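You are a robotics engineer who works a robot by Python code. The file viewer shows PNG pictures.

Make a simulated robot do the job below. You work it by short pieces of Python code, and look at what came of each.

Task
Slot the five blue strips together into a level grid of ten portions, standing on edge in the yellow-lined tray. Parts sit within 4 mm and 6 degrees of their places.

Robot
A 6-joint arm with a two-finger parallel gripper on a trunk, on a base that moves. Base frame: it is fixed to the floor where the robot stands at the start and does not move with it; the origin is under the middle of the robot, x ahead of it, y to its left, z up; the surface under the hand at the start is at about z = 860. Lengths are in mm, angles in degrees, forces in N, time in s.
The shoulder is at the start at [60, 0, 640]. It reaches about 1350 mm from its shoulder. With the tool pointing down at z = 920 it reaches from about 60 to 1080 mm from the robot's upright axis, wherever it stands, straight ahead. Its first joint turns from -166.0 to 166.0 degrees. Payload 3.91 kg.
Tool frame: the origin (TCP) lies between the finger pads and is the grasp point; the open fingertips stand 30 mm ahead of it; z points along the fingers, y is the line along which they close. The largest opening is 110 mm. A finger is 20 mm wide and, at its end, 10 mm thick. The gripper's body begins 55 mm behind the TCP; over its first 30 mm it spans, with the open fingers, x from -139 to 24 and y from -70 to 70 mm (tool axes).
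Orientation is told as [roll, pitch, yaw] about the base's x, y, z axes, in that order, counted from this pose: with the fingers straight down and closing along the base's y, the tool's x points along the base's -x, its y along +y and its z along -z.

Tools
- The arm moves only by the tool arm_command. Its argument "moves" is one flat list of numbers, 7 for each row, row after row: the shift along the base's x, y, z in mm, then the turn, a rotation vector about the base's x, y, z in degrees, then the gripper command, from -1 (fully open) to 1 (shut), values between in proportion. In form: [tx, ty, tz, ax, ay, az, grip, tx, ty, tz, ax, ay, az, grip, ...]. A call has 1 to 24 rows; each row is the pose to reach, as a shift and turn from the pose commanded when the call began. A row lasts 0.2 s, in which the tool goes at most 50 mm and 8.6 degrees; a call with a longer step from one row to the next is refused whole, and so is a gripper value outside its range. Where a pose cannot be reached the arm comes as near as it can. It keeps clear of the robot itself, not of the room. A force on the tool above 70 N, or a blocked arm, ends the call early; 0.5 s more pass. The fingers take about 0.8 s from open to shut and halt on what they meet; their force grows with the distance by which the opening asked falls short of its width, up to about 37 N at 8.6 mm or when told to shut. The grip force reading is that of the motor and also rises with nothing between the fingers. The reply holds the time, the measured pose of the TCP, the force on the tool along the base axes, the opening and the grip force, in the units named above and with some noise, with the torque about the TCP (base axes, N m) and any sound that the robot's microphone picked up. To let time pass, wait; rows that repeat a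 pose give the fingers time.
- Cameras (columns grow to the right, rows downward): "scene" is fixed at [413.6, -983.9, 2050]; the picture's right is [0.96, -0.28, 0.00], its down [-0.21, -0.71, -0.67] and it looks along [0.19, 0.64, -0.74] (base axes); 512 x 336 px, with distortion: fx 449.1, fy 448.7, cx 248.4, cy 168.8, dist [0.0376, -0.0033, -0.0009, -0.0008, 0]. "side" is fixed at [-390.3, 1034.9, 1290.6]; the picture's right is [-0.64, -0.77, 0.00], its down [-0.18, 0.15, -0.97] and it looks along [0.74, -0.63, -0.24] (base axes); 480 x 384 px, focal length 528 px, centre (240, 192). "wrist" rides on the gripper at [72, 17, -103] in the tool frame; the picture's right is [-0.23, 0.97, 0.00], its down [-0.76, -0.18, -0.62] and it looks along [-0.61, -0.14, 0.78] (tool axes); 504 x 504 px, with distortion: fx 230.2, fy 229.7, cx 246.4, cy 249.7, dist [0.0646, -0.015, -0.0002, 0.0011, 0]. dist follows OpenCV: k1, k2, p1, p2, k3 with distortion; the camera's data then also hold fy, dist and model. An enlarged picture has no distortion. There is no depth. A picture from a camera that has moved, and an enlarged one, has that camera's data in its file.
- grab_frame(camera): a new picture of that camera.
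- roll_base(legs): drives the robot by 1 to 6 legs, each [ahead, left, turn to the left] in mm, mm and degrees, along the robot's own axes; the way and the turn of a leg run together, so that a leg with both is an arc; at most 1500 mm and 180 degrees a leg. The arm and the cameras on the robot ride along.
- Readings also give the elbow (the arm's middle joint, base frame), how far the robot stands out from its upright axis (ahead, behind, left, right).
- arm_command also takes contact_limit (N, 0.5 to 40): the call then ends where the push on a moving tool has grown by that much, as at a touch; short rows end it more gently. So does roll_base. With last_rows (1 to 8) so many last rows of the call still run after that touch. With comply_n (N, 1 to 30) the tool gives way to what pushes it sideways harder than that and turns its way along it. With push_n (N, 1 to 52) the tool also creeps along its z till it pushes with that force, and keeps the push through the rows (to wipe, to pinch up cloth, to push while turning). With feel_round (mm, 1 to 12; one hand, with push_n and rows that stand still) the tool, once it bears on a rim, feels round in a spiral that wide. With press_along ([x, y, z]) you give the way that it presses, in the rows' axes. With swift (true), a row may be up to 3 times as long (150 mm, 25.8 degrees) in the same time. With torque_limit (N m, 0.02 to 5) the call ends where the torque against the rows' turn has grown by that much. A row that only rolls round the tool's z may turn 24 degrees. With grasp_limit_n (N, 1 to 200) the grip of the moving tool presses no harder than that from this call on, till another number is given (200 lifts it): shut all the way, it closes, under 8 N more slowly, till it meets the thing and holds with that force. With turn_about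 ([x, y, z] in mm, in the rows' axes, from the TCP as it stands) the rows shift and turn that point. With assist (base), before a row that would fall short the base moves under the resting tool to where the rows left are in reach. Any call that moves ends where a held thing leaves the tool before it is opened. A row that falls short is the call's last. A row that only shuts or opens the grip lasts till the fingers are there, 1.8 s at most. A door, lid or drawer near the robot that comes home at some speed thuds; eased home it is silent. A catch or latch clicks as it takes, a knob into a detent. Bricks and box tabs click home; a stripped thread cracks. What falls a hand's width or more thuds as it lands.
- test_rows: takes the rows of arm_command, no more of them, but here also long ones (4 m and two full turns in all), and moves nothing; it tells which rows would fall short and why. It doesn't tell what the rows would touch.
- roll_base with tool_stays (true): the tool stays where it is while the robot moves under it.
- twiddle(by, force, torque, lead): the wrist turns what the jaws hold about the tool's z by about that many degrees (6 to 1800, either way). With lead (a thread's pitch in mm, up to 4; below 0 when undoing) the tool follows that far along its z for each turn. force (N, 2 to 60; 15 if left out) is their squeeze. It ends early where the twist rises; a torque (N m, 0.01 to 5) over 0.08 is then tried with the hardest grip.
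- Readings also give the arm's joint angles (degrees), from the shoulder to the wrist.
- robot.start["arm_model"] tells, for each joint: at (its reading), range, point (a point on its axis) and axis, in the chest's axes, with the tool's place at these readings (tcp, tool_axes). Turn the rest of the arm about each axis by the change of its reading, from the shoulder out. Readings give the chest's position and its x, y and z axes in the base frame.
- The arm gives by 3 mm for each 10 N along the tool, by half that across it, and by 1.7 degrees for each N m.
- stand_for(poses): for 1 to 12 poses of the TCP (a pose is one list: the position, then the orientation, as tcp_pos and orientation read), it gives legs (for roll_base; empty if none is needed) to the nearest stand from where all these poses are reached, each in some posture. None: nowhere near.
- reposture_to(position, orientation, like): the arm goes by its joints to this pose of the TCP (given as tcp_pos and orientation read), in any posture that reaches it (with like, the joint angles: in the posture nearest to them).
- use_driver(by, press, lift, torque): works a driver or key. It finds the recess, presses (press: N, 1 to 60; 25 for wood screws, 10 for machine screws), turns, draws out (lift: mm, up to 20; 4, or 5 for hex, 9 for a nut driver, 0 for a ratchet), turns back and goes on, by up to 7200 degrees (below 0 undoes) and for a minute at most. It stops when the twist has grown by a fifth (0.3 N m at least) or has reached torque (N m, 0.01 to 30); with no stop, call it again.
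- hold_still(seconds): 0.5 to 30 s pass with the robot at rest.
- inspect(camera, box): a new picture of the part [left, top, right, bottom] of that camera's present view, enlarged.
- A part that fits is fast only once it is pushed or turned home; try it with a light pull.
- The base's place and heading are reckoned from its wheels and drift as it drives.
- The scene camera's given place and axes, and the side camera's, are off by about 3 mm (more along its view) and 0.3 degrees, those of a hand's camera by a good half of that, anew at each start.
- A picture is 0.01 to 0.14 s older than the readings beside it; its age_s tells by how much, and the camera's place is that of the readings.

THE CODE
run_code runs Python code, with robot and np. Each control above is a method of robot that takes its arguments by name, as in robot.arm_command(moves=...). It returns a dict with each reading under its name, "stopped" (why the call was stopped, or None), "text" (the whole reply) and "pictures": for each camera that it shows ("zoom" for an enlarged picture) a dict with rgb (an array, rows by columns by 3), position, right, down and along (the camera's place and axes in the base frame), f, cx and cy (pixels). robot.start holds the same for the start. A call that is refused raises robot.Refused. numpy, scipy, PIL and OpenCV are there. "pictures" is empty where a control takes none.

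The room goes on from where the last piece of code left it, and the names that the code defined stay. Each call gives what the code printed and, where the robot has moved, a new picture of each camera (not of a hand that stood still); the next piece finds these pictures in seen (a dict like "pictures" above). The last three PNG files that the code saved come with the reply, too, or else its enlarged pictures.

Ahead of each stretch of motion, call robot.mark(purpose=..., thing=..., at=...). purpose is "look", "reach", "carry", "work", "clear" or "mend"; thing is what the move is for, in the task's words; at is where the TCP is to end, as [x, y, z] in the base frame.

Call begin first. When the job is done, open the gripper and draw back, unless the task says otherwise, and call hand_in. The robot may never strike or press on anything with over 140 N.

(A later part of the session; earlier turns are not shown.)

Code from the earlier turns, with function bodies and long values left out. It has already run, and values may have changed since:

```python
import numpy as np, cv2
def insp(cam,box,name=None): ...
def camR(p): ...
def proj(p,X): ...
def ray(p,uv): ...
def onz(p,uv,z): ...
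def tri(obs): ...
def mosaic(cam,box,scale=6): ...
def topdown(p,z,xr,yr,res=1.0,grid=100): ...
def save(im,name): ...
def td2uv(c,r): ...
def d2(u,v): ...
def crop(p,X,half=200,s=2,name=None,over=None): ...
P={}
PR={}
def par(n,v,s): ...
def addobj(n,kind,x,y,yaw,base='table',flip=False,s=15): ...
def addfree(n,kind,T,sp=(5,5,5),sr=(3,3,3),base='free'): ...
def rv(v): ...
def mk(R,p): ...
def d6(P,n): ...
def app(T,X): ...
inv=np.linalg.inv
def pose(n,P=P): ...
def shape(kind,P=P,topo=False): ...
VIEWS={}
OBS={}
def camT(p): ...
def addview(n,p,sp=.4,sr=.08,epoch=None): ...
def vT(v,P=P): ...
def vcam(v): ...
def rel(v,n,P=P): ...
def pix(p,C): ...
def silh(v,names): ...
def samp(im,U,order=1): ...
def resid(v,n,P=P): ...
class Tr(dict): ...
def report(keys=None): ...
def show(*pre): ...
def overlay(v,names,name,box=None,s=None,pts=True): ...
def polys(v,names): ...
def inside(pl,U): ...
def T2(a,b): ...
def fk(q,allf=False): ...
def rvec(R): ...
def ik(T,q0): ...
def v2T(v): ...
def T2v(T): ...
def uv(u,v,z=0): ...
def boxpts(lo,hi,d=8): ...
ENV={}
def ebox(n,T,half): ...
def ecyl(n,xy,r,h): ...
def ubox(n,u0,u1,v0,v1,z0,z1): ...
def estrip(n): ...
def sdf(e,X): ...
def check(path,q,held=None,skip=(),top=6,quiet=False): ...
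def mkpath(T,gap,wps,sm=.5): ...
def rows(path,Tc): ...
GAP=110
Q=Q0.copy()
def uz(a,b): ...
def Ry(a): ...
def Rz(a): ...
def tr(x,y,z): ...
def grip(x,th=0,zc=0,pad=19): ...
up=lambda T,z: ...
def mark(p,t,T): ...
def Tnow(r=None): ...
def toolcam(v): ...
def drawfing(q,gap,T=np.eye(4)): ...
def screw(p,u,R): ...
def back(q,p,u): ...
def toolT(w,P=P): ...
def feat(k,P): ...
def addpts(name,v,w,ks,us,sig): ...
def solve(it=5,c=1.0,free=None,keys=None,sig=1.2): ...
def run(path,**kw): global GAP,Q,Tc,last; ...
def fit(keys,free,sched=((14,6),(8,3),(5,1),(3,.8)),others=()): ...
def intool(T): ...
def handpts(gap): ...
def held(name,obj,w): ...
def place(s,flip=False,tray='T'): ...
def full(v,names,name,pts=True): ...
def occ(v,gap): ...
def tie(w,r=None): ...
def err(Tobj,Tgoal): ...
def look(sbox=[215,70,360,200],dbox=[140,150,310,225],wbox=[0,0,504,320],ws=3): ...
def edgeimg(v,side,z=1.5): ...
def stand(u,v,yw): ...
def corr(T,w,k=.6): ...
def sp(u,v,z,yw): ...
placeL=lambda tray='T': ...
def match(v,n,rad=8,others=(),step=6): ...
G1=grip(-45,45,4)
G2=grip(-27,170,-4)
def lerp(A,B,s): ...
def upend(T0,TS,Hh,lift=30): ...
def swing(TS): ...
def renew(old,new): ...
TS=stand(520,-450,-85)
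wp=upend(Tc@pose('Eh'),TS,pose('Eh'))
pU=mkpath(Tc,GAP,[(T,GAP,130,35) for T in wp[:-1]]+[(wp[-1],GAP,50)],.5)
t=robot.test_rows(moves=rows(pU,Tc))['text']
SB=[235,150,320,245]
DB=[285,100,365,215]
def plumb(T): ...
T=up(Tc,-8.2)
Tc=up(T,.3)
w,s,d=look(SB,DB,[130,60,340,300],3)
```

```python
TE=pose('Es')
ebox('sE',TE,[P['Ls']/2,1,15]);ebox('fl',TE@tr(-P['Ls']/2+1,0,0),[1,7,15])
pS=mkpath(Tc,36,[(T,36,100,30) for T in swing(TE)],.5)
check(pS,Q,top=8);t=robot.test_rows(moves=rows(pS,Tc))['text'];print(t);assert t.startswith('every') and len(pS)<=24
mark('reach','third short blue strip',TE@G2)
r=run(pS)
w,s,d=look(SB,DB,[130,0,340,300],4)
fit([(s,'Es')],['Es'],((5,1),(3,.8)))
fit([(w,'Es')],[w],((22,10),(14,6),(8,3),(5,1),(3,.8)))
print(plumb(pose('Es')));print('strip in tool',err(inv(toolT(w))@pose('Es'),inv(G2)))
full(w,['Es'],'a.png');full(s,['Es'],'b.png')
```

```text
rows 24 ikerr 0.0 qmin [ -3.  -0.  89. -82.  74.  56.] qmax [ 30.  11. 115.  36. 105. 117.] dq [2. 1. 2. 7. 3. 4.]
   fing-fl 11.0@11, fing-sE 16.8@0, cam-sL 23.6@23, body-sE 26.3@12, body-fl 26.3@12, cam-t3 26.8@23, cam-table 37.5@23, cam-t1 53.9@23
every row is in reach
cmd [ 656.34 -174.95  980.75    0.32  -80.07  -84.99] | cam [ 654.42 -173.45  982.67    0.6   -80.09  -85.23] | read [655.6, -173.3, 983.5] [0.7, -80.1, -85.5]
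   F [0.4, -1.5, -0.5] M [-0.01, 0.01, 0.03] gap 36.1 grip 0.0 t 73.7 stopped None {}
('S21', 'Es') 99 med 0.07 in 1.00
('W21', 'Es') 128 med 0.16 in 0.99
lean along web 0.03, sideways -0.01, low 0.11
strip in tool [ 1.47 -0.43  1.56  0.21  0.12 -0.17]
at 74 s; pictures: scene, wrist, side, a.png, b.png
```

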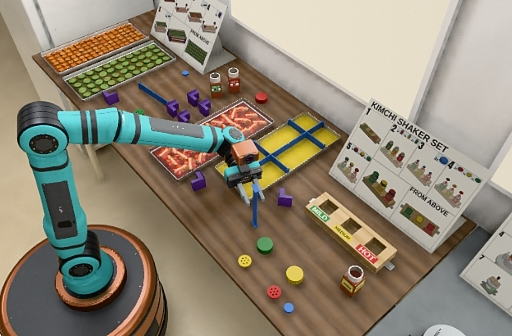

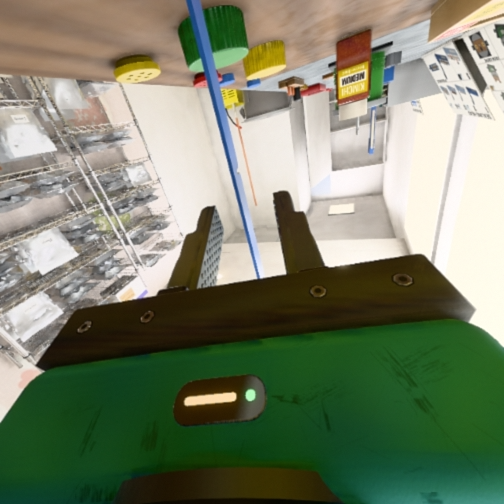

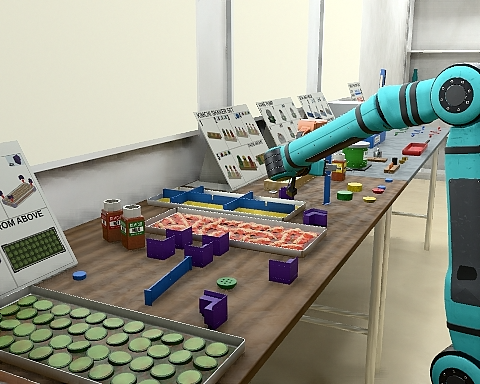

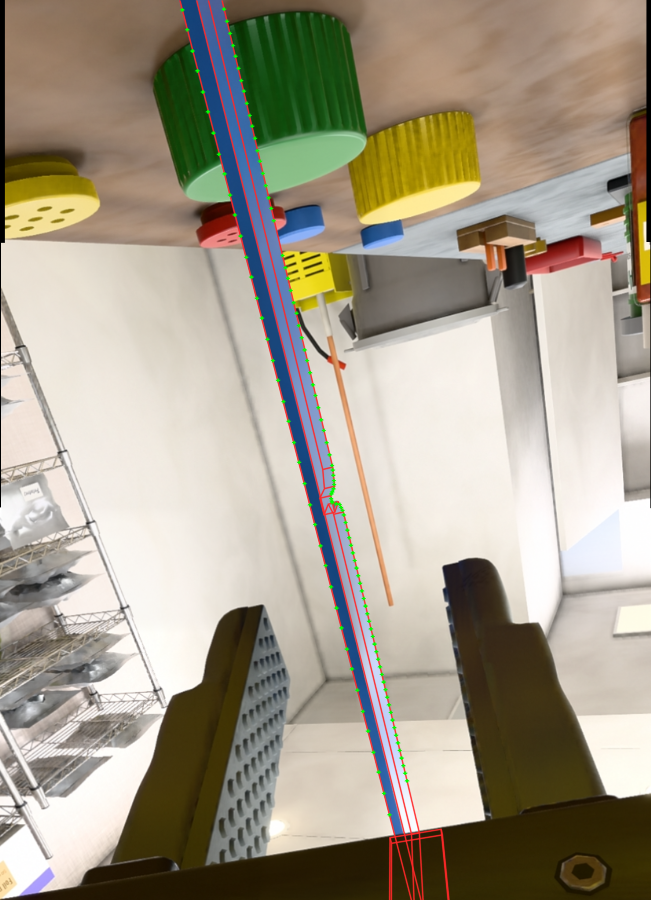

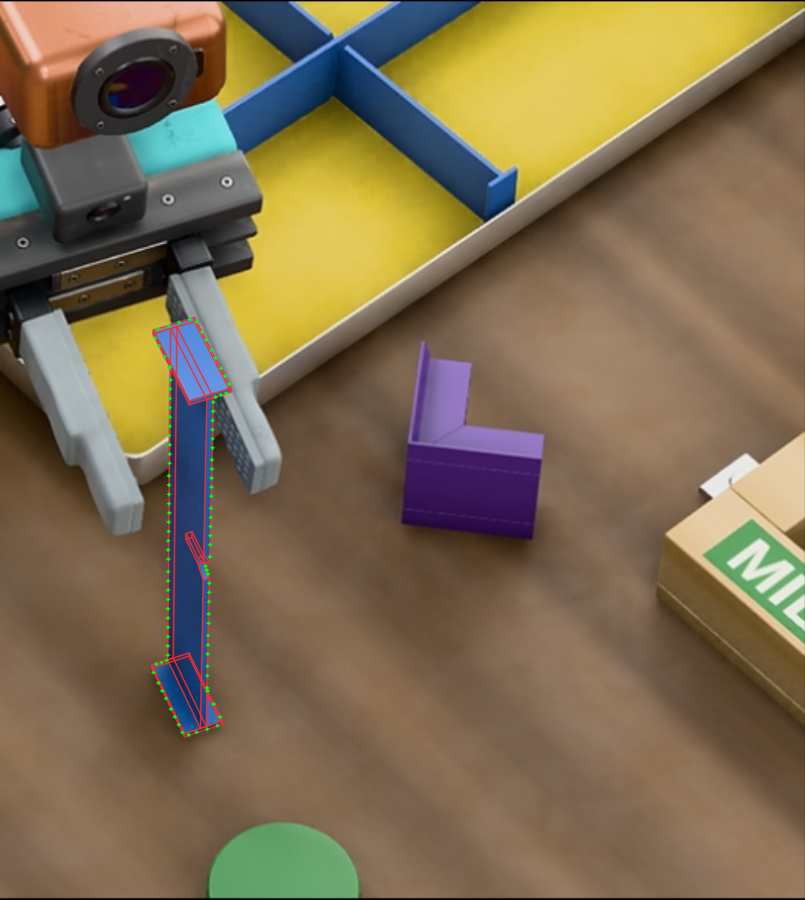

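```python
held('Eh2','Es',w)
mark('reach','third short blue strip',Tc)
r=run([(Tc,.6)])
w,s,d=look(SB,None,[130,0,340,300],4);wE=w
fit([(w,'Eh2'),(s,'Eh2')],['Eh2',w],((14,6),(8,3),(5,1),(3,.8)));print(err(pose('Eh2'),inv(G2)));print(plumb(toolT(w)@pose('Eh2')))
ENV.pop('sE');ENV.pop('fl')
def slot(x): return pose('L4')@tr(x*P['pitch'],0,0)@Rz(-90)@Ry(180)
PE=slot(.5)@inv(pose('Eh2'))
pP=mkpath(Tc,GAP,[(up(Tc,35),GAP,110),(up(lerp(Tc,PE,.5),100),GAP,200,38),(up(PE,75),GAP,200,38),(up(PE,36),GAP,100)],.5)
check(pP,Q,('s',pose('Eh2')),top=8);print(robot.test_rows(moves=rows(pP,Tc))['text'])
X=boxpts([-91,-7,-15],[91,7,15]);print([round(app(T@pose('Eh2'),X)[:,2].min()-860) for T,g in pP])
overlay(w,['Eh2'],'a.png')
```

```text
cmd [ 656.34 -174.95  980.75    0.32  -80.07  -84.99] | cam [ 656.45 -176.13  982.02    0.51  -80.01  -85.09] | read [656.7, -174.6, 981.4] [0.4, -80.1, -85.1]
   F [-0.5, 0.8, -0.8] M [0.01, 0.01, 0.03] gap 0.6 grip 37.3 t 74.5 stopped None {'mean force': [0.05, -0.01, -0.21]}
('W22', 'Eh2') 104 med 0.21 in 0.99
('S22', 'Eh2') 90 med 0.10 in 0.99
[ 0.35 -0.09  1.11  0.17  0.11 -0.1 ]
lean along web 0.07, sideways -0.03, low 0.87
rows 19 ikerr 0.0 qmin [ -5.   2.  69. -82.  80.  67.] qmax [ -2.  25. 115.   9.  90. 117.] dq [1. 3. 4. 8. 2. 5.]
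   held-table 3.6@0, held-sL 6.0@18, held-t2 22.0@18, fing-sL 22.4@18, held-t1 22.7@18, cam-sL 26.0@0, cam-t3 30.0@0, orange-Rb 30.1@18
every row is in reach
[3, 15, 27, 34, 36, 40, 46, 54, 62, 65, 66, 66, 68, 71, 74, 68, 54, 43, 40]
at 75 s; pictures: scene, wrist, side, a.png
```

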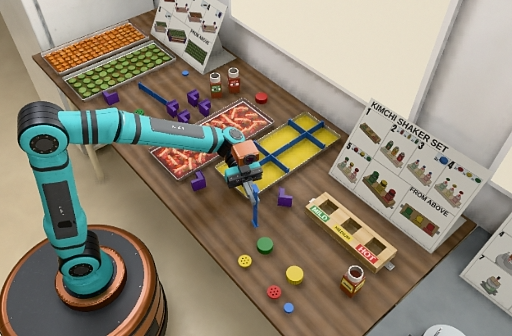

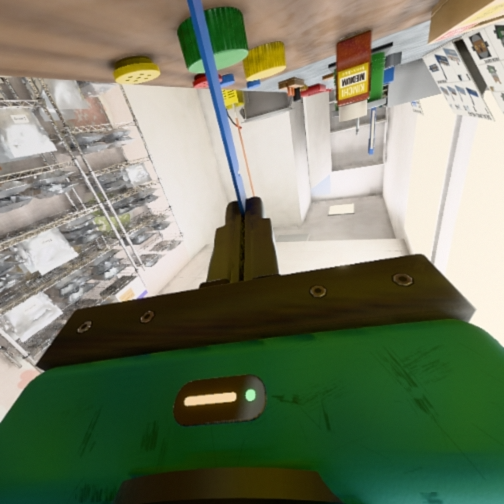

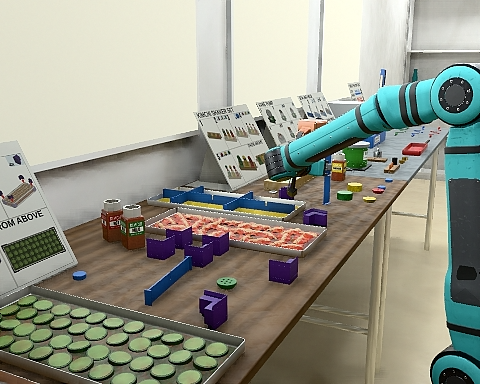

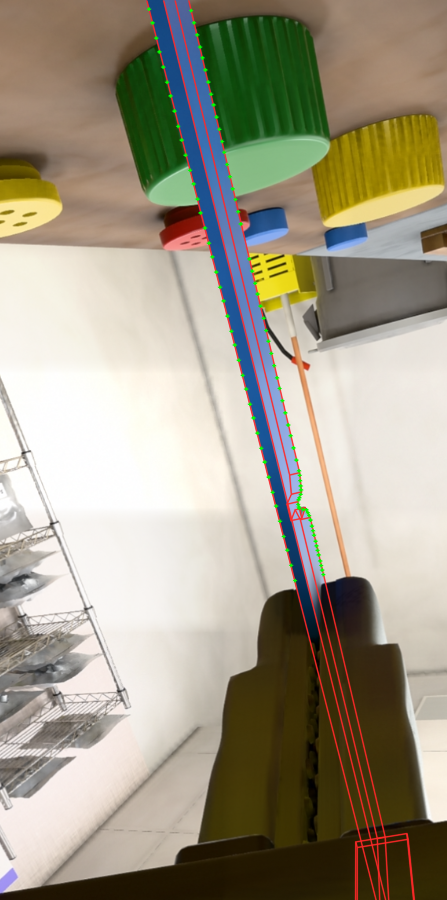

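```python
def carry2(PE):
    return mkpath(Tc,GAP,[(up(Tc,50),GAP,120),(up(lerp(Tc,PE,.5),110),GAP,200,38),(up(PE,75),GAP,200,38),(up(PE,36),GAP,100)],.5)
pP=carry2(PE)
check(pP[:-4],Q,('s',pose('Eh2')),top=8)
m=min(sdf(ENV[e],app(T@pose('Eh2'),X)).min() for T,g in pP[:-4] for e in('sL','sA','sB','p8','t1','t3'));assert m>18,m
mark('carry','third short blue strip',PE)
r=run(pP)
w,s,d=look()
keys=[(w,'T'),(w,'L4'),(w,'A5'),(w,'B5'),(w,'Eh2'),(s,'T'),(s,'Eh2'),(s,'L4'),(d,'Eh2'),(d,'L4'),(wE,'Eh2')]
def fit2(keys,free,sched=((12,5),(8,3),(5,1),(3,.8)),others=(),alone=()):
    fr=lambda k:k.split('.')[0] in free
    for rad,c in sched:
        for v,n in keys: match(v,n,rad,others=[] if v in alone else [m for w_,m in keys if w_==v]+list(others))
        solve(3,c,fr,keys)
    report(keys)
fit2(keys,[w,'Eh2'],others=['A5','B5'],alone=[wE])
print('in hand',err(pose('Eh2'),inv(G2)))
FL=Ry(180)
print('strip vs slot',err(toolT(w)@pose('Eh2')@FL,slot(.5)@FL))
full(w,['Eh2','A5','B5','L4','T'],'a.png');overlay(s,['Eh2','L4','T'],'b.png');overlay(d,['Eh2','L4'],'c.png')
```

```text
rows 15 ikerr 0.0 qmin [ -5.   1.  70. -82.  81.  69.] qmax [ -2.  23. 115.   4.  90. 117.] dq [1. 3. 5. 8. 1. 5.]
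   held-table 4.5@0, cam-sL 26.6@0, cam-t3 30.7@0, held-p8 38.6@5, held-t1 39.1@6, held-sB 39.2@11, held-sL 39.9@10, cam-table 42.5@0
cmd [885.98  58.96 938.54   0.17   9.89 -65.79] | cam [883.92  58.5  940.53   0.32   9.94 -65.88] | read [885.8, 60.9, 939.1] [0.2, 10.0, -65.8]
   F [0.6, -0.2, -0.3] M [-0.01, -0.02, 0.0] gap 0.6 grip 36.4 t 78.8 stopped None {}
('W23', 'T') 80 med 0.15 in 1.00
('W23', 'L4') 179 med 0.21 in 1.00
('W23', 'A5') 127 med 0.16 in 1.00
('W23', 'B5') 166 med 0.20 in 1.00
('W23', 'Eh2') 95 med 0.08 in 1.00
('S23', 'T') 123 med 0.08 in 1.00
('S23', 'Eh2') 89 med 0.06 in 1.00
('S23', 'L4') 155 med 0.03 in 1.00
('D23', 'Eh2') 50 med 0.15 in 1.00
('D23', 'L4') 200 med 0.12 in 1.00
('W22', 'Eh2') 104 med 0.25 in 0.99
in hand [ 0.41 -0.09  0.96  0.13  0.15 -0.06]
strip vs slot [-1.37 -0.65 38.33  0.24  0.09 -0.04]
at 79 s; pictures: scene, wrist, side, a.png, b.png, c.png
```

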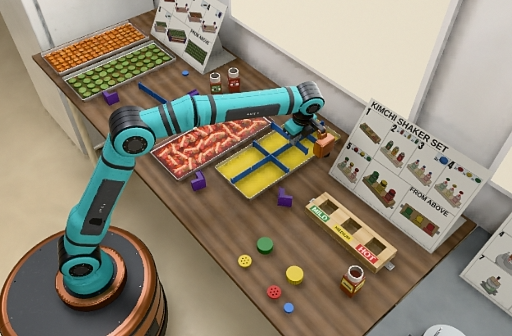

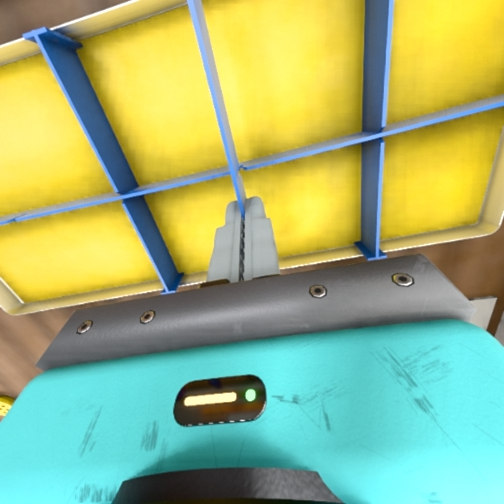

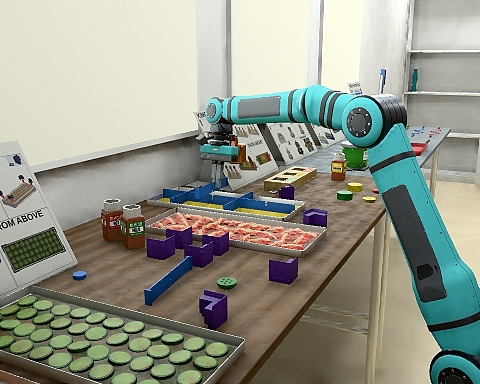

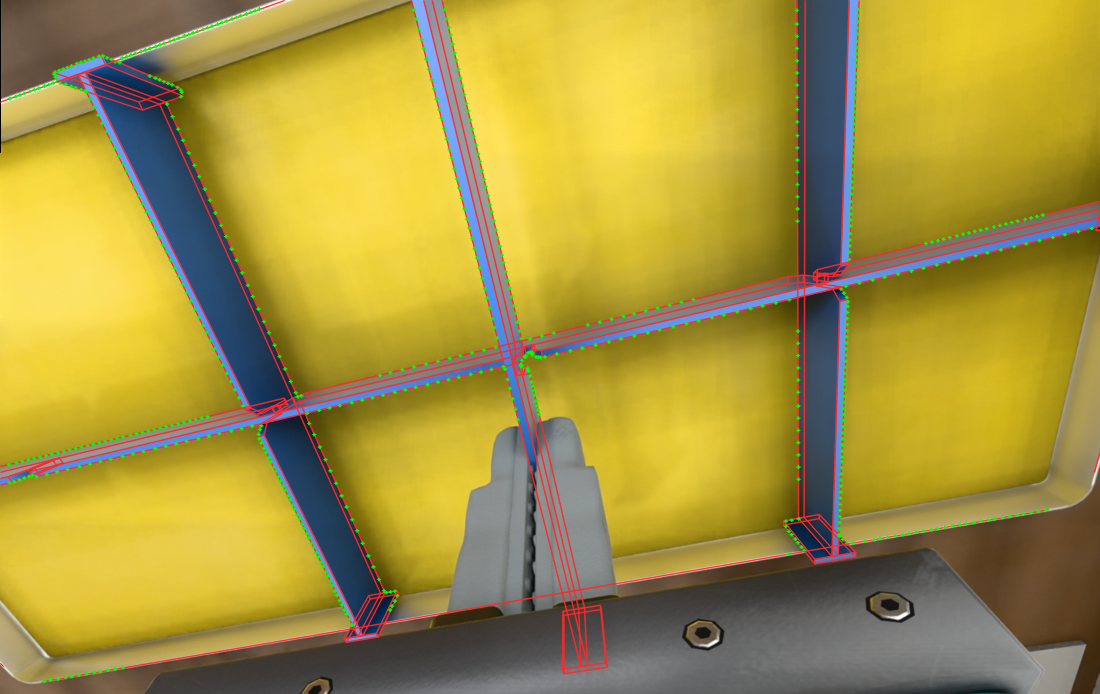

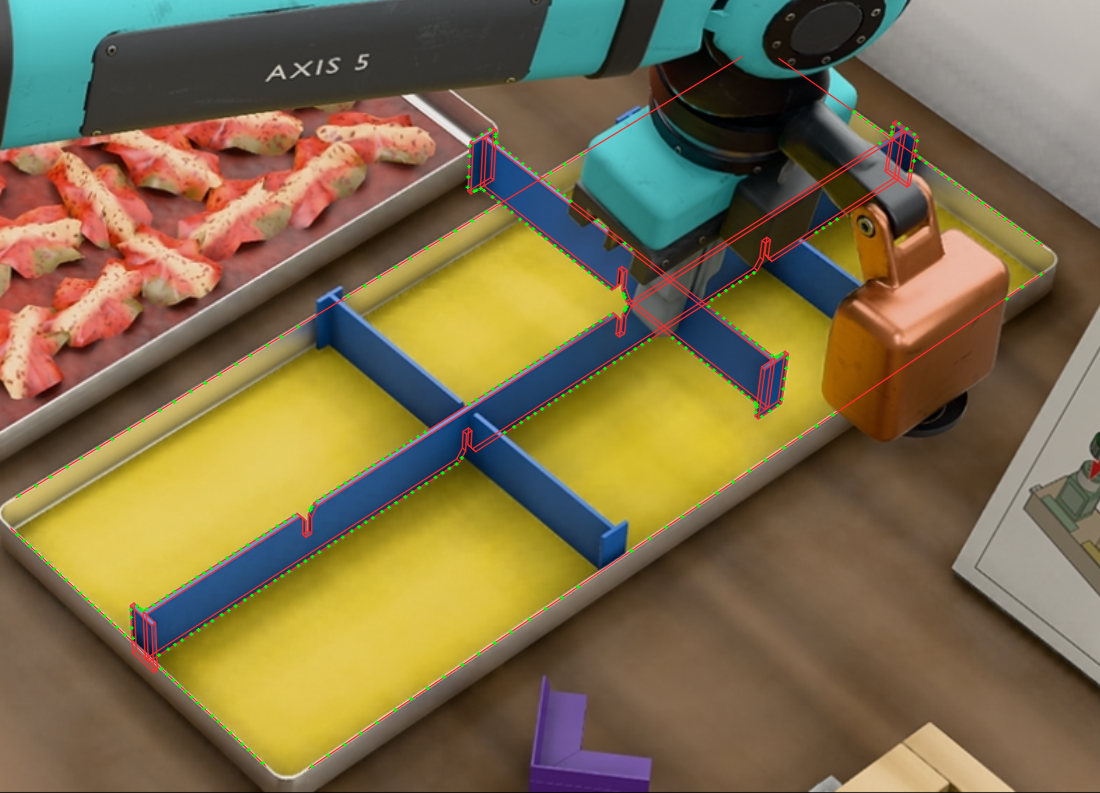

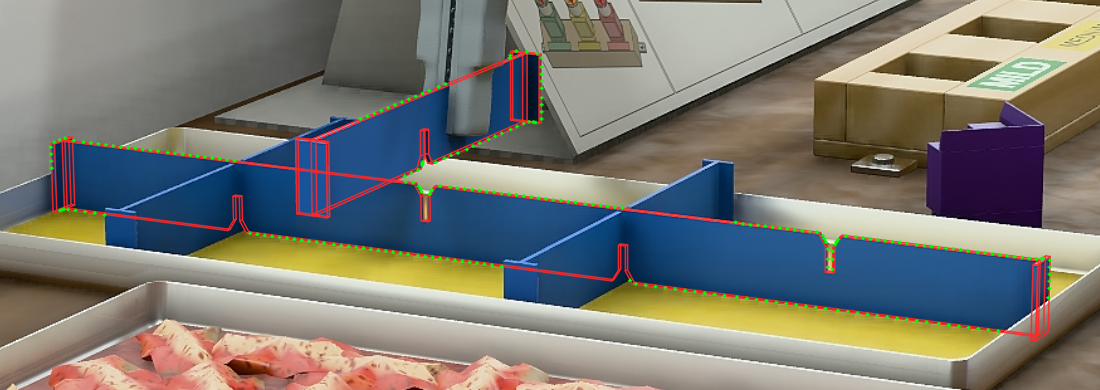

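```python
def insert(x,h,w):
    G=corr(slot(x)@inv(pose(h)),w,.5);G[:2,3]=Tc[:2,3]+.8*(G[:2,3]-Tc[:2,3])
    return G,mkpath(Tc,GAP,[(up(G,30),GAP,22),(up(G,3),GAP,17),(up(G,-.4),GAP,8)],.3)
PE,path=insert(.5,'Eh2',w)
mark('work','third short blue strip',PE)
r=run(path,contact_limit=5)
w,s,d=look()
keys=[(w,'T'),(w,'A5'),(w,'B5'),(w,'Eh2'),(s,'T'),(s,'Eh2'),(d,'Eh2')]
fit2(keys,[w],others=['A5','B5','L4'])
print('strip vs slot',err(toolT(w)@pose('Eh2')@FL,slot(.5)@FL))
full(w,['Eh2','A5','B5','L4','T'],'a.png',False);save(VIEWS[d]['rgb'],'c.png')
```

```text
cmd [886.98  58.25 899.86   0.03   9.83 -65.78] | cam [883.66  58.74 902.22   0.34   9.94 -65.76] | read [887.0, 58.2, 901.6] [0.3, 9.9, -65.8]
   F [0.8, 0.7, 2.0] M [0.04, 0.0, -0.04] gap 0.6 grip 37.0 t 81.8 stopped None {}
('W24', 'A5') 116 med 0.04 in 1.00
('W24', 'B5') 135 med 0.05 in 1.00
('W24', 'Eh2') 40 med 0.18 in 1.00
('S24', 'T') 121 med 0.09 in 1.00
('S24', 'Eh2') 75 med 0.06 in 1.00
('D24', 'Eh2') 26 med 0.47 in 1.00
strip vs slot [ 0.45  0.08  0.    0.24  0.12 -0.04]
at 82 s; pictures: scene, wrist, side, a.png, c.png
```

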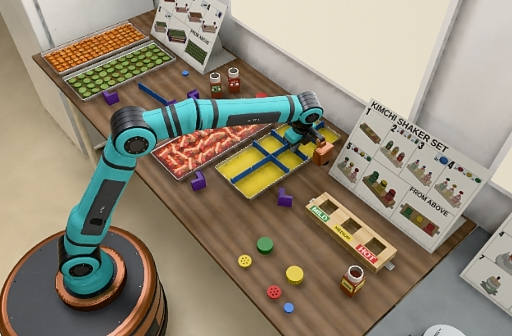

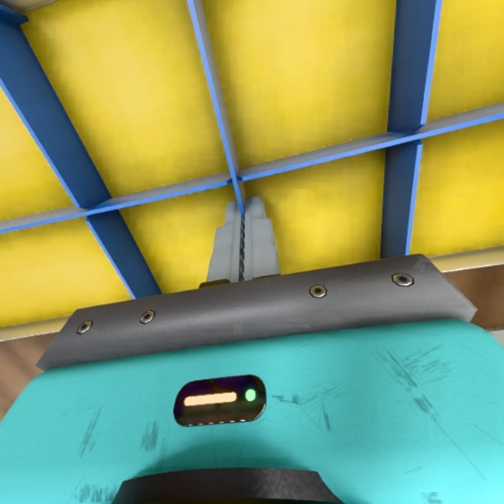

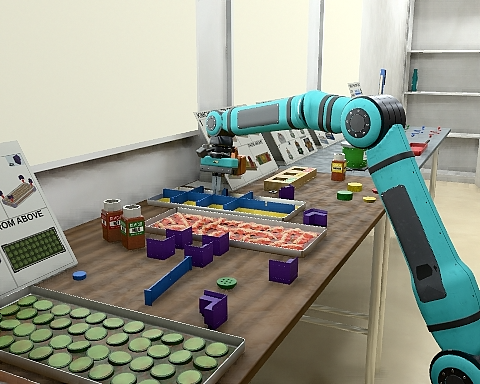

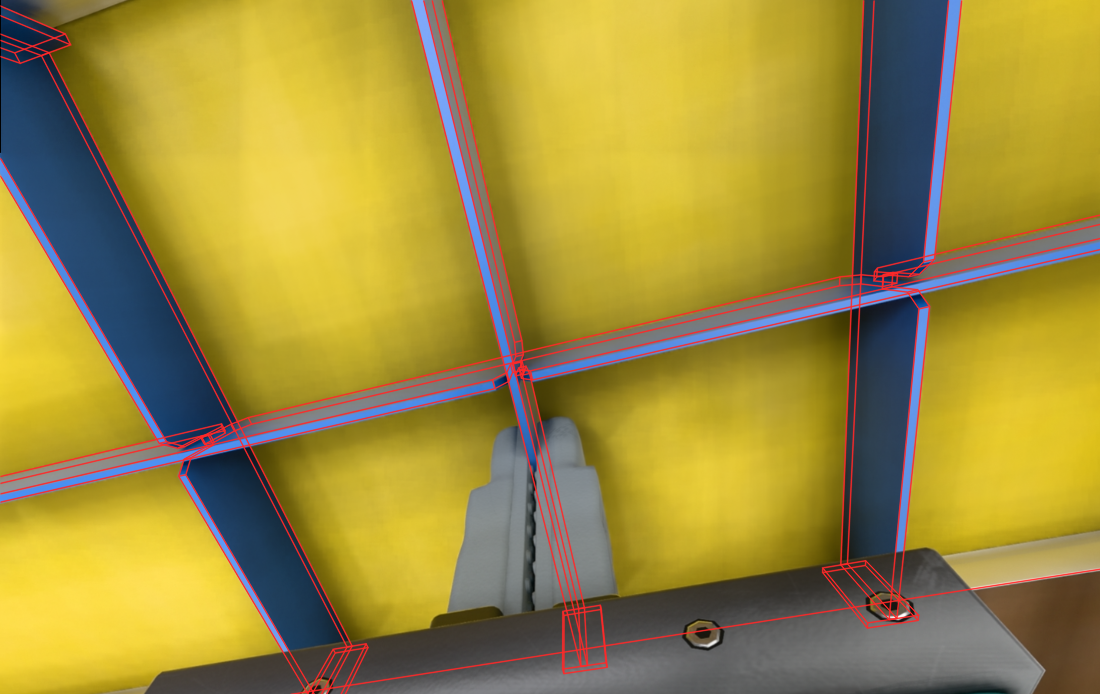

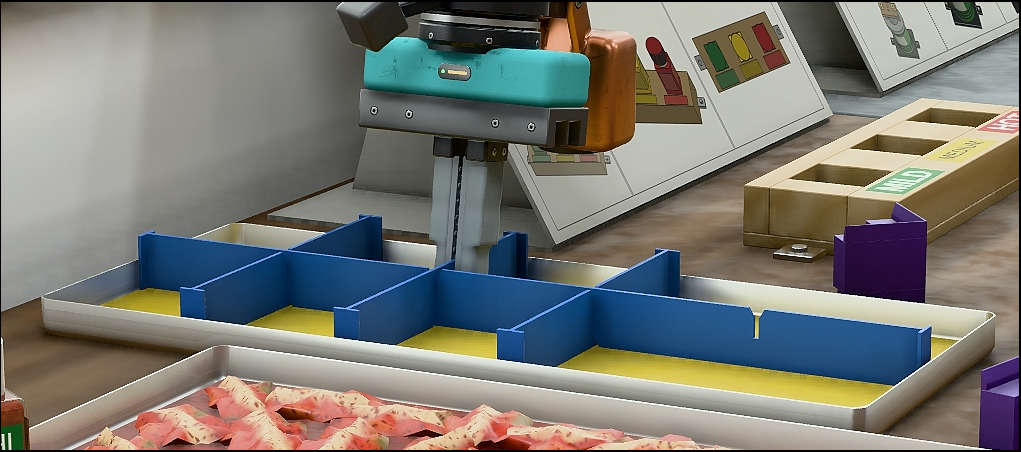

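```python
addobj('E5','s',*slot(.5)[:2,3],P['L4.a']+90,base='tray',flip=True);estrip('E5');estrip('C')
GC=pose('C')@G1
pC=mkpath(Tc,24,[(up(Tc,60),24,130),(up(lerp(Tc,GC,.5),130),24,235,40),(up(GC,90),24,235,40),(up(GC,36),24,115)],.6)
q=check(pC,Q,skip=['sE'],top=8);print(robot.test_rows(moves=rows(pC[:24],Tc))['text'])
check([(GC,24)],q,skip=['sC'])
def upendC(T0,Hh):
    e=tr(P['Ls']/2,0,0);a,b=T0@e,TS@e
    wp=[up(lerp(a,b,s),z)@inv(e)@inv(Hh) for s,z in[(0,70),(.25,90),(.5,92),(.75,88),(.96,45),(1,22),(1,8)]]
    return [(wp[0],.6,140)]+[(T,.6,235,36) for T in wp[1:5]]+[(wp[5],.6,130),(wp[6],.6,55)]
pU=mkpath(GC,.6,upendC(pose('C'),inv(G1)),.5)
check(pU,q,('s',inv(G1)),skip=['sC'],top=10);
```

```text
rows 23 ikerr 0.0 qmin [-68.   6.  72. -35.  83.  66.] qmax [ -2.  25.  92.   9. 103. 129.] dq [5. 3. 4. 4. 3. 5.]
   fing-table 13.0@0, orange-Rb 13.0@0, fing-sC 15.0@22, fing-sL 15.7@1, cam-cuc 52.9@22, orange-Rb2 56.1@0, body-p1 56.9@22, fing-t1 58.1@0
every row is in reach
rows 1 ikerr 0.0 qmin [-68.  17.  94. -35.  98. 131.] qmax [-68.  17.  94. -35.  98. 131.] dq 
   fing-table 3.9@0, cam-cuc 16.9@0, cam-table 37.0@0, body-cuc 40.9@0, body-p1 41.0@0, body-table 54.1@0
rows 26 ikerr 0.0 qmin [-68.  -9.  87. -35.  85.  57.] qmax [ 30.  17.  99.  37. 107. 131.] dq [7. 4. 2. 6. 3. 6.]
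   held-p3 3.3@2, held-table 5.1@0, fing-table 9.2@0, cam-cuc 22.2@0, held-p4 26.3@5, held-t3 40.3@20, held-t1 40.4@20, body-p1 42.3@0, cam-table 42.3@0, body-cuc 45.4@0
at 82 s; pictures: scene, wrist, side
```

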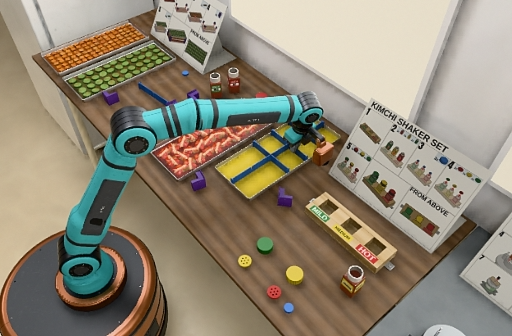

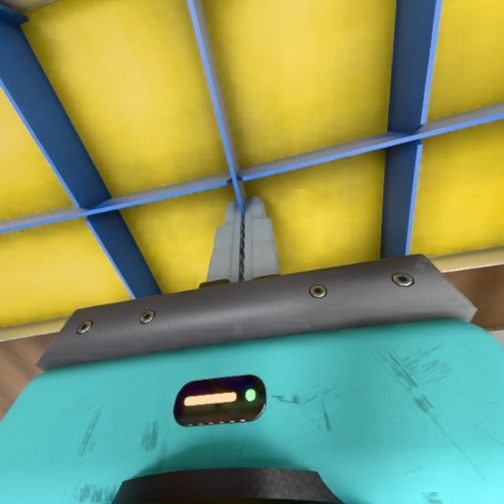

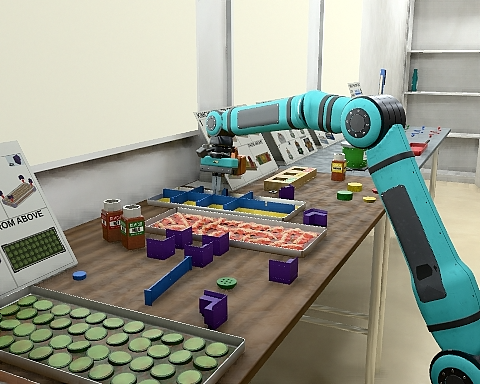

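```python
mark('clear','third short blue strip',up(Tc,60))
r=run([(Tc,24)])
mark('reach','fourth short blue strip',GC)
r=run(pC)
w,s,d=look(sbox=[215,100,360,200],dbox=[140,160,310,225],wbox=[130,30,340,300],ws=4)
fit([(w,'C')],[w],((22,10),(14,6),(8,3),(5,1),(3,.8)))
renew('A5','A6');renew('B5','B6');renew('L4','L6')
fit([(s,n) for n in('A6','B6','L6','E5','T')],['A6','B6','L6','E5'],((6,2),(4,1),(3,.8)))
print('L',err(pose('L6'),placeL()),'A',err(pose('A6'),place(135)),'B',err(pose('B6'),place(-45)),'E',err(pose('E5')@FL,place(45)))
print('tool',T2v(toolT(w)),'grasp',T2v(GC))
overlay(w,['C'],'a.png');overlay(s,['A6','B6','L6','E5','T'],'b.png')
```

```text
cmd [886.98  58.25 899.86   0.03   9.83 -65.78] | cam [884.73  57.91 900.91   0.11   9.59 -65.92] | read [887.0, 59.4, 900.2] [-0.1, 9.7, -65.7]
   F [0.9, -0.2, -0.3] M [-0.01, -0.01, -0.02] gap 23.8 grip 0.0 t 82.5 stopped None {'mean force': [0.48, 0.44, 1.38]}
cmd [409.83 567.51 928.17   0.   -45.   -58.57] | cam [408.22 568.83 929.32  -0.15 -45.   -58.35] | read [409.6, 569.8, 928.4] [-0.3, -45.0, -58.4]
   F [0.8, 0.5, -0.3] M [-0.02, 0.07, 0.01] gap 23.8 grip 0.1 t 88.0 stopped None {}
('W25', 'C') 213 med 0.25 in 0.97
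('S25', 'A6') 91 med 0.03 in 1.00
('S25', 'B6') 93 med 0.07 in 0.99
('S25', 'L6') 195 med 0.07 in 1.00
('S25', 'E5') 91 med 0.04 in 1.00
('S25', 'T') 149 med 0.10 in 1.00
L [ 0.73 -0.12  0.02  0.    0.   -0.11] A [-0.11  0.26  0.02  0.    0.    0.1 ] B [0.09 0.25 0.02 0.   0.   0.01] E [ 0.39  0.57  0.02  0.   -0.   -0.1 ]
tool [409.35 569.15 928.05  -0.21 -45.09 -58.36] grasp [409.83 567.51 892.17  -0.   -45.   -58.57]
at 88 s; pictures: scene, wrist, side, a.png, b.png
```

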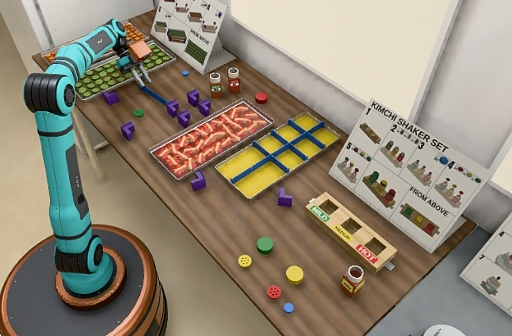

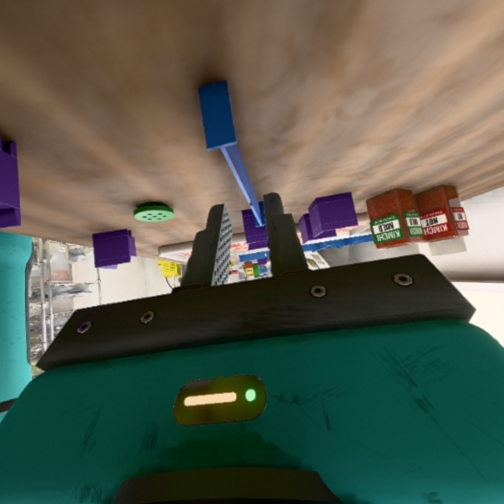

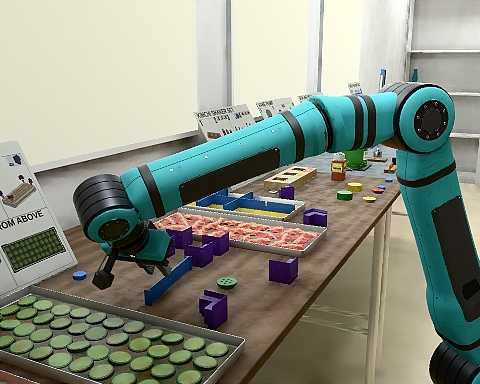

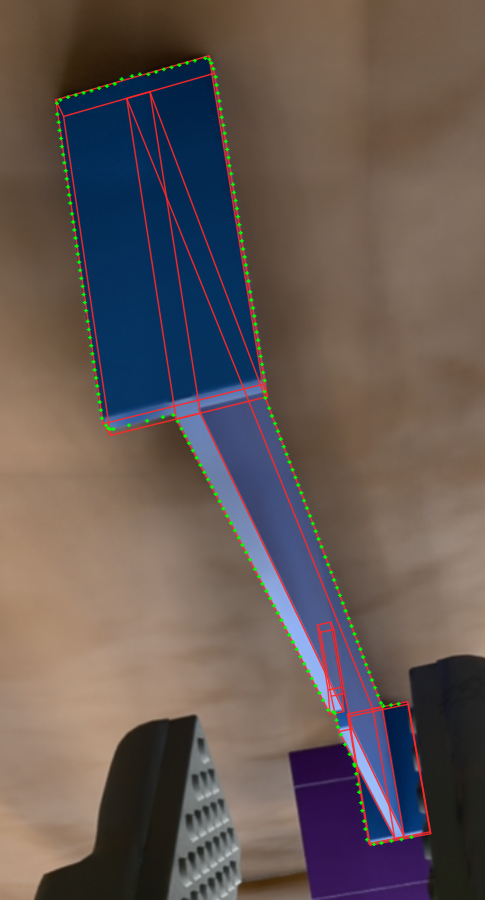

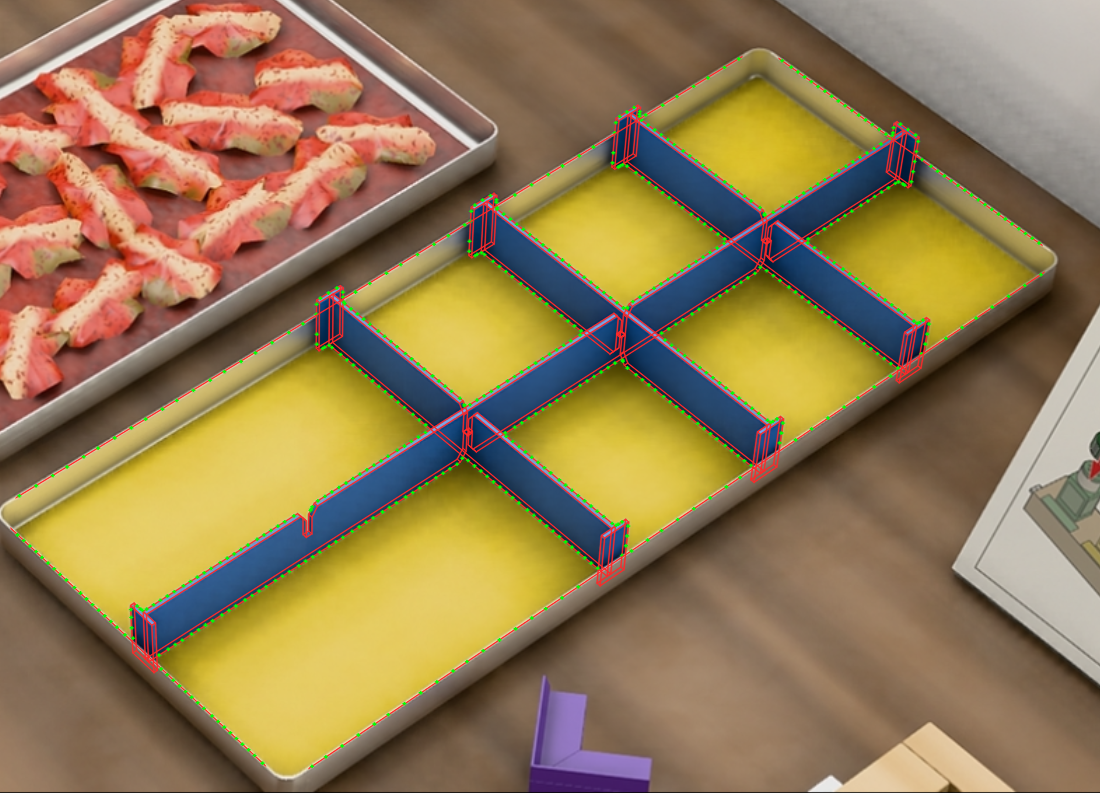

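```python
GC=corr(pose('C')@G1,w)
mark('reach','fourth short blue strip',GC)
r=run(mkpath(Tc,24,[(GC,24,55)],.4))
assert not r['stopped'] and np.linalg.norm(r['wrist_force'])<3
r=run([(Tc,.6)])
w,s,d=look([110,60,195,116],[130,245,210,309],[130,60,340,300],4)
held('Ch','C',w)
for i in(0,2): PR[f'Ch.p{i}']=(0,1.5)
fit([(w,'Ch'),(s,'Ch'),(d,'Ch')],['Ch',w],((22,10),(14,6),(8,3),(5,1),(3,.8)));print(intool(pose('Ch')),intool(inv(G1)));overlay(d,['Ch'],'a.png')
print(err(toolT(w)@pose('Ch'),pose('C')))
ENV.pop('sC')
def upendC(T0,Hh):
    e=tr(P['Ls']/2,0,0);a,b=T0@tr(-16,0,0)@e,TS@e
    wp=[up(lerp(a,b,s),z)@inv(e)@inv(Hh) for s,z in[(0,80),(.25,92),(.5,88),(.75,80),(.96,40),(1,20),(1,8)]]
    return [(wp[0],.6,150)]+[(T,.6,240,38) for T in wp[1:5]]+[(wp[5],.6,170),(wp[6],.6,70)]
pU=mkpath(Tc,.6,upendC(Tc@pose('Ch'),pose('Ch')),.5)
check(pU,Q,('s',pose('Ch')),top=10);print(max(np.linalg.norm(a[0][:3,3]-b[0][:3,3]) for a,b in zip(pU,pU[1:])))
```

```text
cmd [410.31 565.87 892.28   0.13 -44.95 -58.69] | cam [408.92 566.45 894.4   -0.28 -45.07 -58.3 ] | read [411.0, 566.8, 893.8] [-0.3, -45.0, -58.4]
   F [0.1, -0.8, -0.7] M [-0.02, -0.02, -0.01] gap 23.8 grip 0.1 t 89.6 stopped None {}
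cmd [410.31 565.87 892.28   0.13 -44.95 -58.69] | cam [408.95 566.37 894.24  -0.19 -45.1  -58.46] | read [410.9, 565.3, 892.9] [-0.5, -45.1, -58.3]
   F [0.5, -0.1, 0.8] M [0.02, 0.02, 0.01] gap 1.0 grip 37.2 t 90.2 stopped None {'mean force': [0.39, -0.2, 0.08]}
('W26', 'Ch') 94 med 0.10 in 0.96
('S26', 'Ch') 62 med 0.17 in 1.00
('D26', 'Ch') 111 med 0.10 in 1.00
[ 27.3    0.1  -52.84  -0.08  45.06  -0.05] [ 28.99   0.   -53.65   0.    45.     0.  ]
[-0.02 -0.17  0.11 -0.21 -0.07 -0.02]
rows 25 ikerr 0.0 qmin [-69. -10.  88. -35.  84.  57.] qmax [ 30.  17. 100.  37. 106. 131.] dq [8. 4. 2. 6. 3. 6.]
   held-table 5.1@0, held-p3 6.1@0, fing-table 10.1@0, cam-cuc 23.2@0, held-p4 33.3@6, held-t3 36.5@20, held-t1 36.6@20, held-sL 40.1@17, body-p1 42.0@0, cam-table 43.4@0
47.90389658963045
at 90 s; pictures: scene, wrist, side, a.png
```

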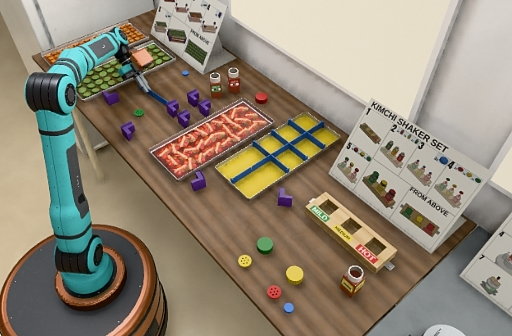

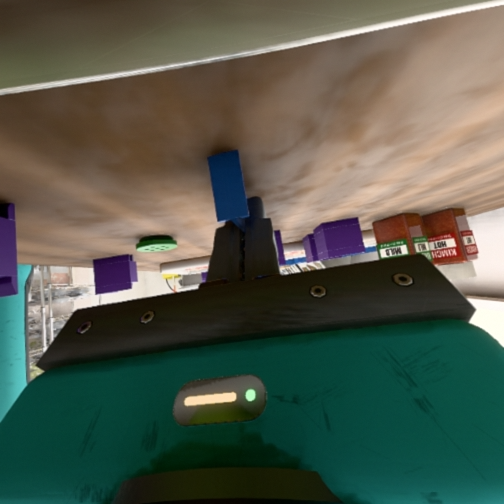

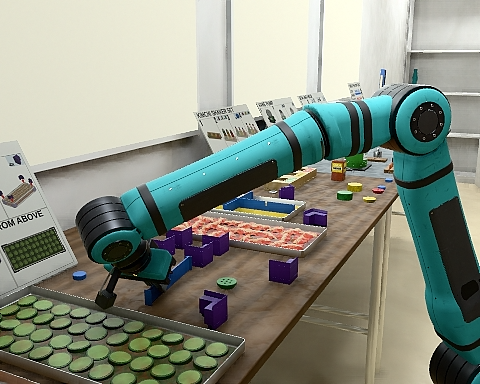

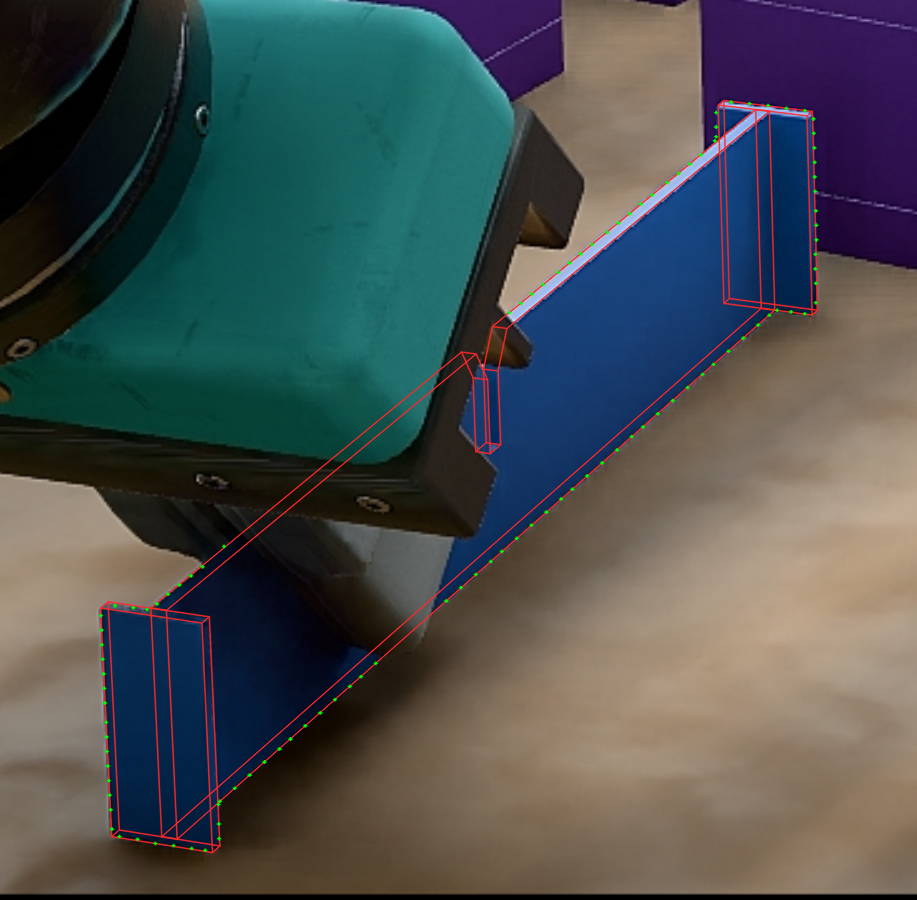

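```python
pU=pU[:23]+[pU[-1]]
t=robot.test_rows(moves=rows(pU,Tc))['text'];print(t);assert t.startswith('every')
mark('carry','fourth short blue strip',TS@inv(pose('Ch')))
r=run(pU)
w,s,d=look(SB,DB,[130,60,340,300],2)
fit([(s,'Ch'),(d,'Ch')],[w],((14,6),(8,3),(5,1),(3,.8)))
print(plumb(toolT(w)@pose('Ch')),err(toolT(w)@pose('Ch'),TS))
full(d,['Ch'],'b.png');overlay(w,['Ch'],'a.png')
```

```text
every row is in reach
cmd [ 660.18 -215.24 1015.03    0.05   44.94  -85.  ] | cam [ 657.7  -216.79 1016.93    0.49   44.65  -84.76] | read [659.9, -216.5, 1015.5] [0.3, 44.7, -84.9]
   F [0.0, 0.3, -0.6] M [-0.01, 0.02, 0.02] gap 1.0 grip 37.0 t 96.2 stopped None {}
('S27', 'Ch') 33 med 0.11 in 0.97
('D27', 'Ch') 110 med 0.10 in 0.95
lean along web -0.32, sideways -0.29, low 7.45 [-7.57 -0.43  1.32  0.07 -0.32  0.29]
at 96 s; pictures: scene, wrist, side, b.png, a.png
```

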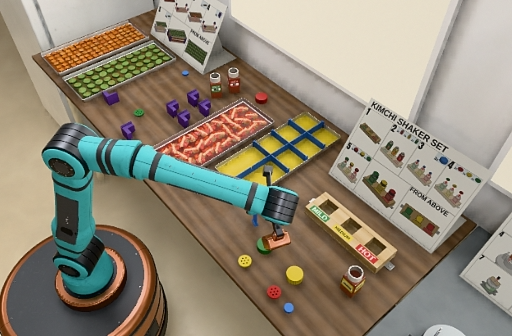

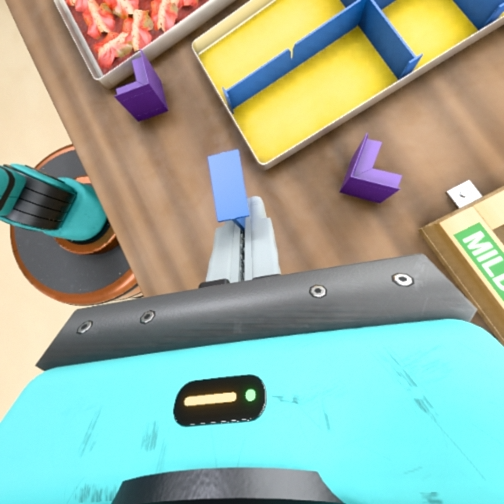

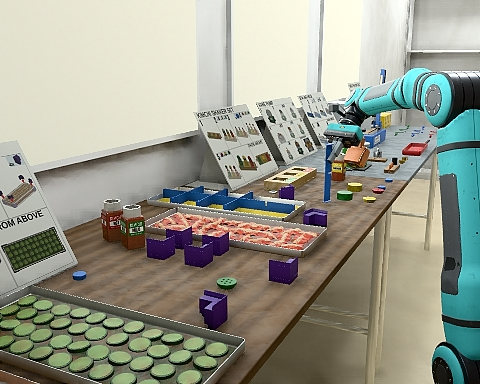

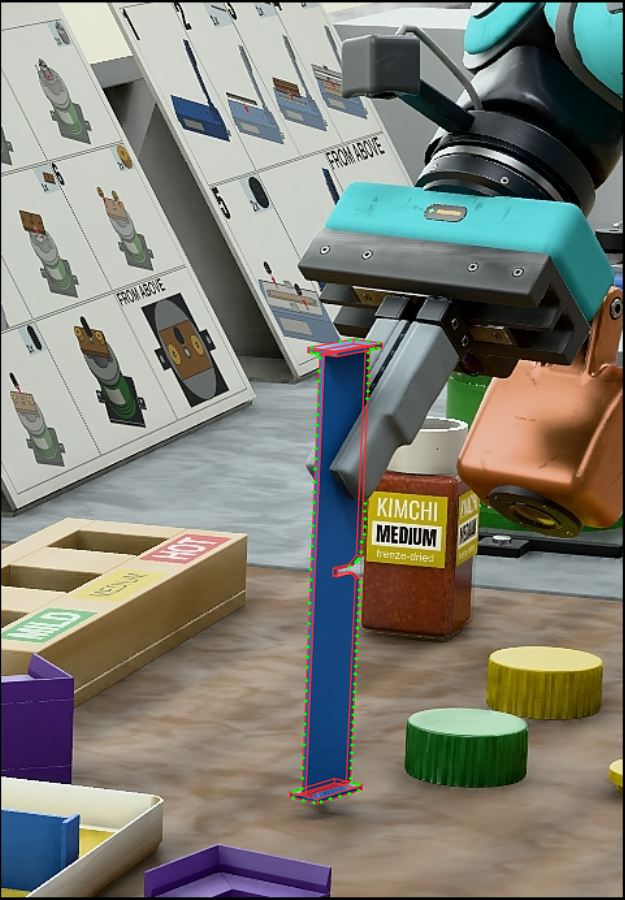

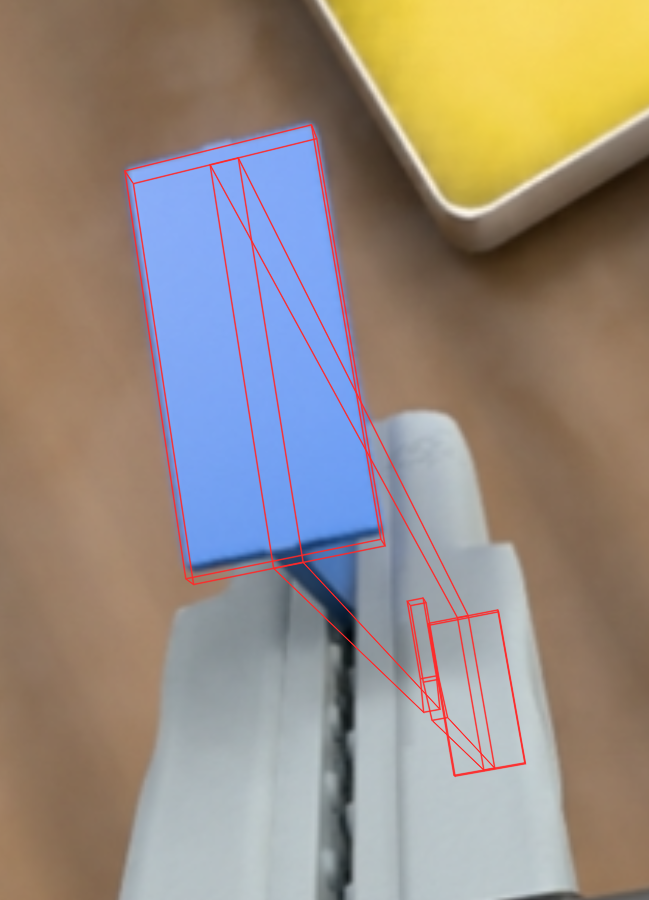

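```python
T=up(Tc,-7.9);T[:3,:3]=corr(TS@inv(pose('Ch')),w,.5)[:3,:3]
mark('carry','fourth short blue strip',T)
r=run(mkpath(Tc,GAP,[(up(T,2.5),GAP,16),(T,GAP,7)],.2),contact_limit=3)
w,s,d=look(SB,DB,[130,60,340,300],2)
fit([(s,'Ch'),(d,'Ch')],[w],((14,6),(8,3),(5,1),(3,.8)))
print(plumb(toolT(w)@pose('Ch')),err(toolT(w)@pose('Ch'),TS))
crop(vcam(d),app(TS,[80,0,0]),(90,70),5,'a.png');
```

```text
cmd [ 660.18 -215.24 1007.13   -0.15   45.1   -85.11] | cam [ 659.15 -215.49 1009.69   -0.27   44.95  -85.45] | read [660.2, -214.3, 1008.6] [-0.3, 45.0, -85.3]
   F [0.3, -0.6, 0.0] M [0.01, -0.03, 0.01] gap 1.0 grip 36.7 t 97.6 stopped None {}
('S28', 'Ch') 32 med 0.08 in 0.97
('D28', 'Ch') 116 med 0.12 in 1.00
lean along web -0.02, sideways 0.24, low 0.48 [-0.52 -0.3  -0.53  0.2  -0.02 -0.24]
at 98 s; pictures: scene, wrist, side, a.png
```

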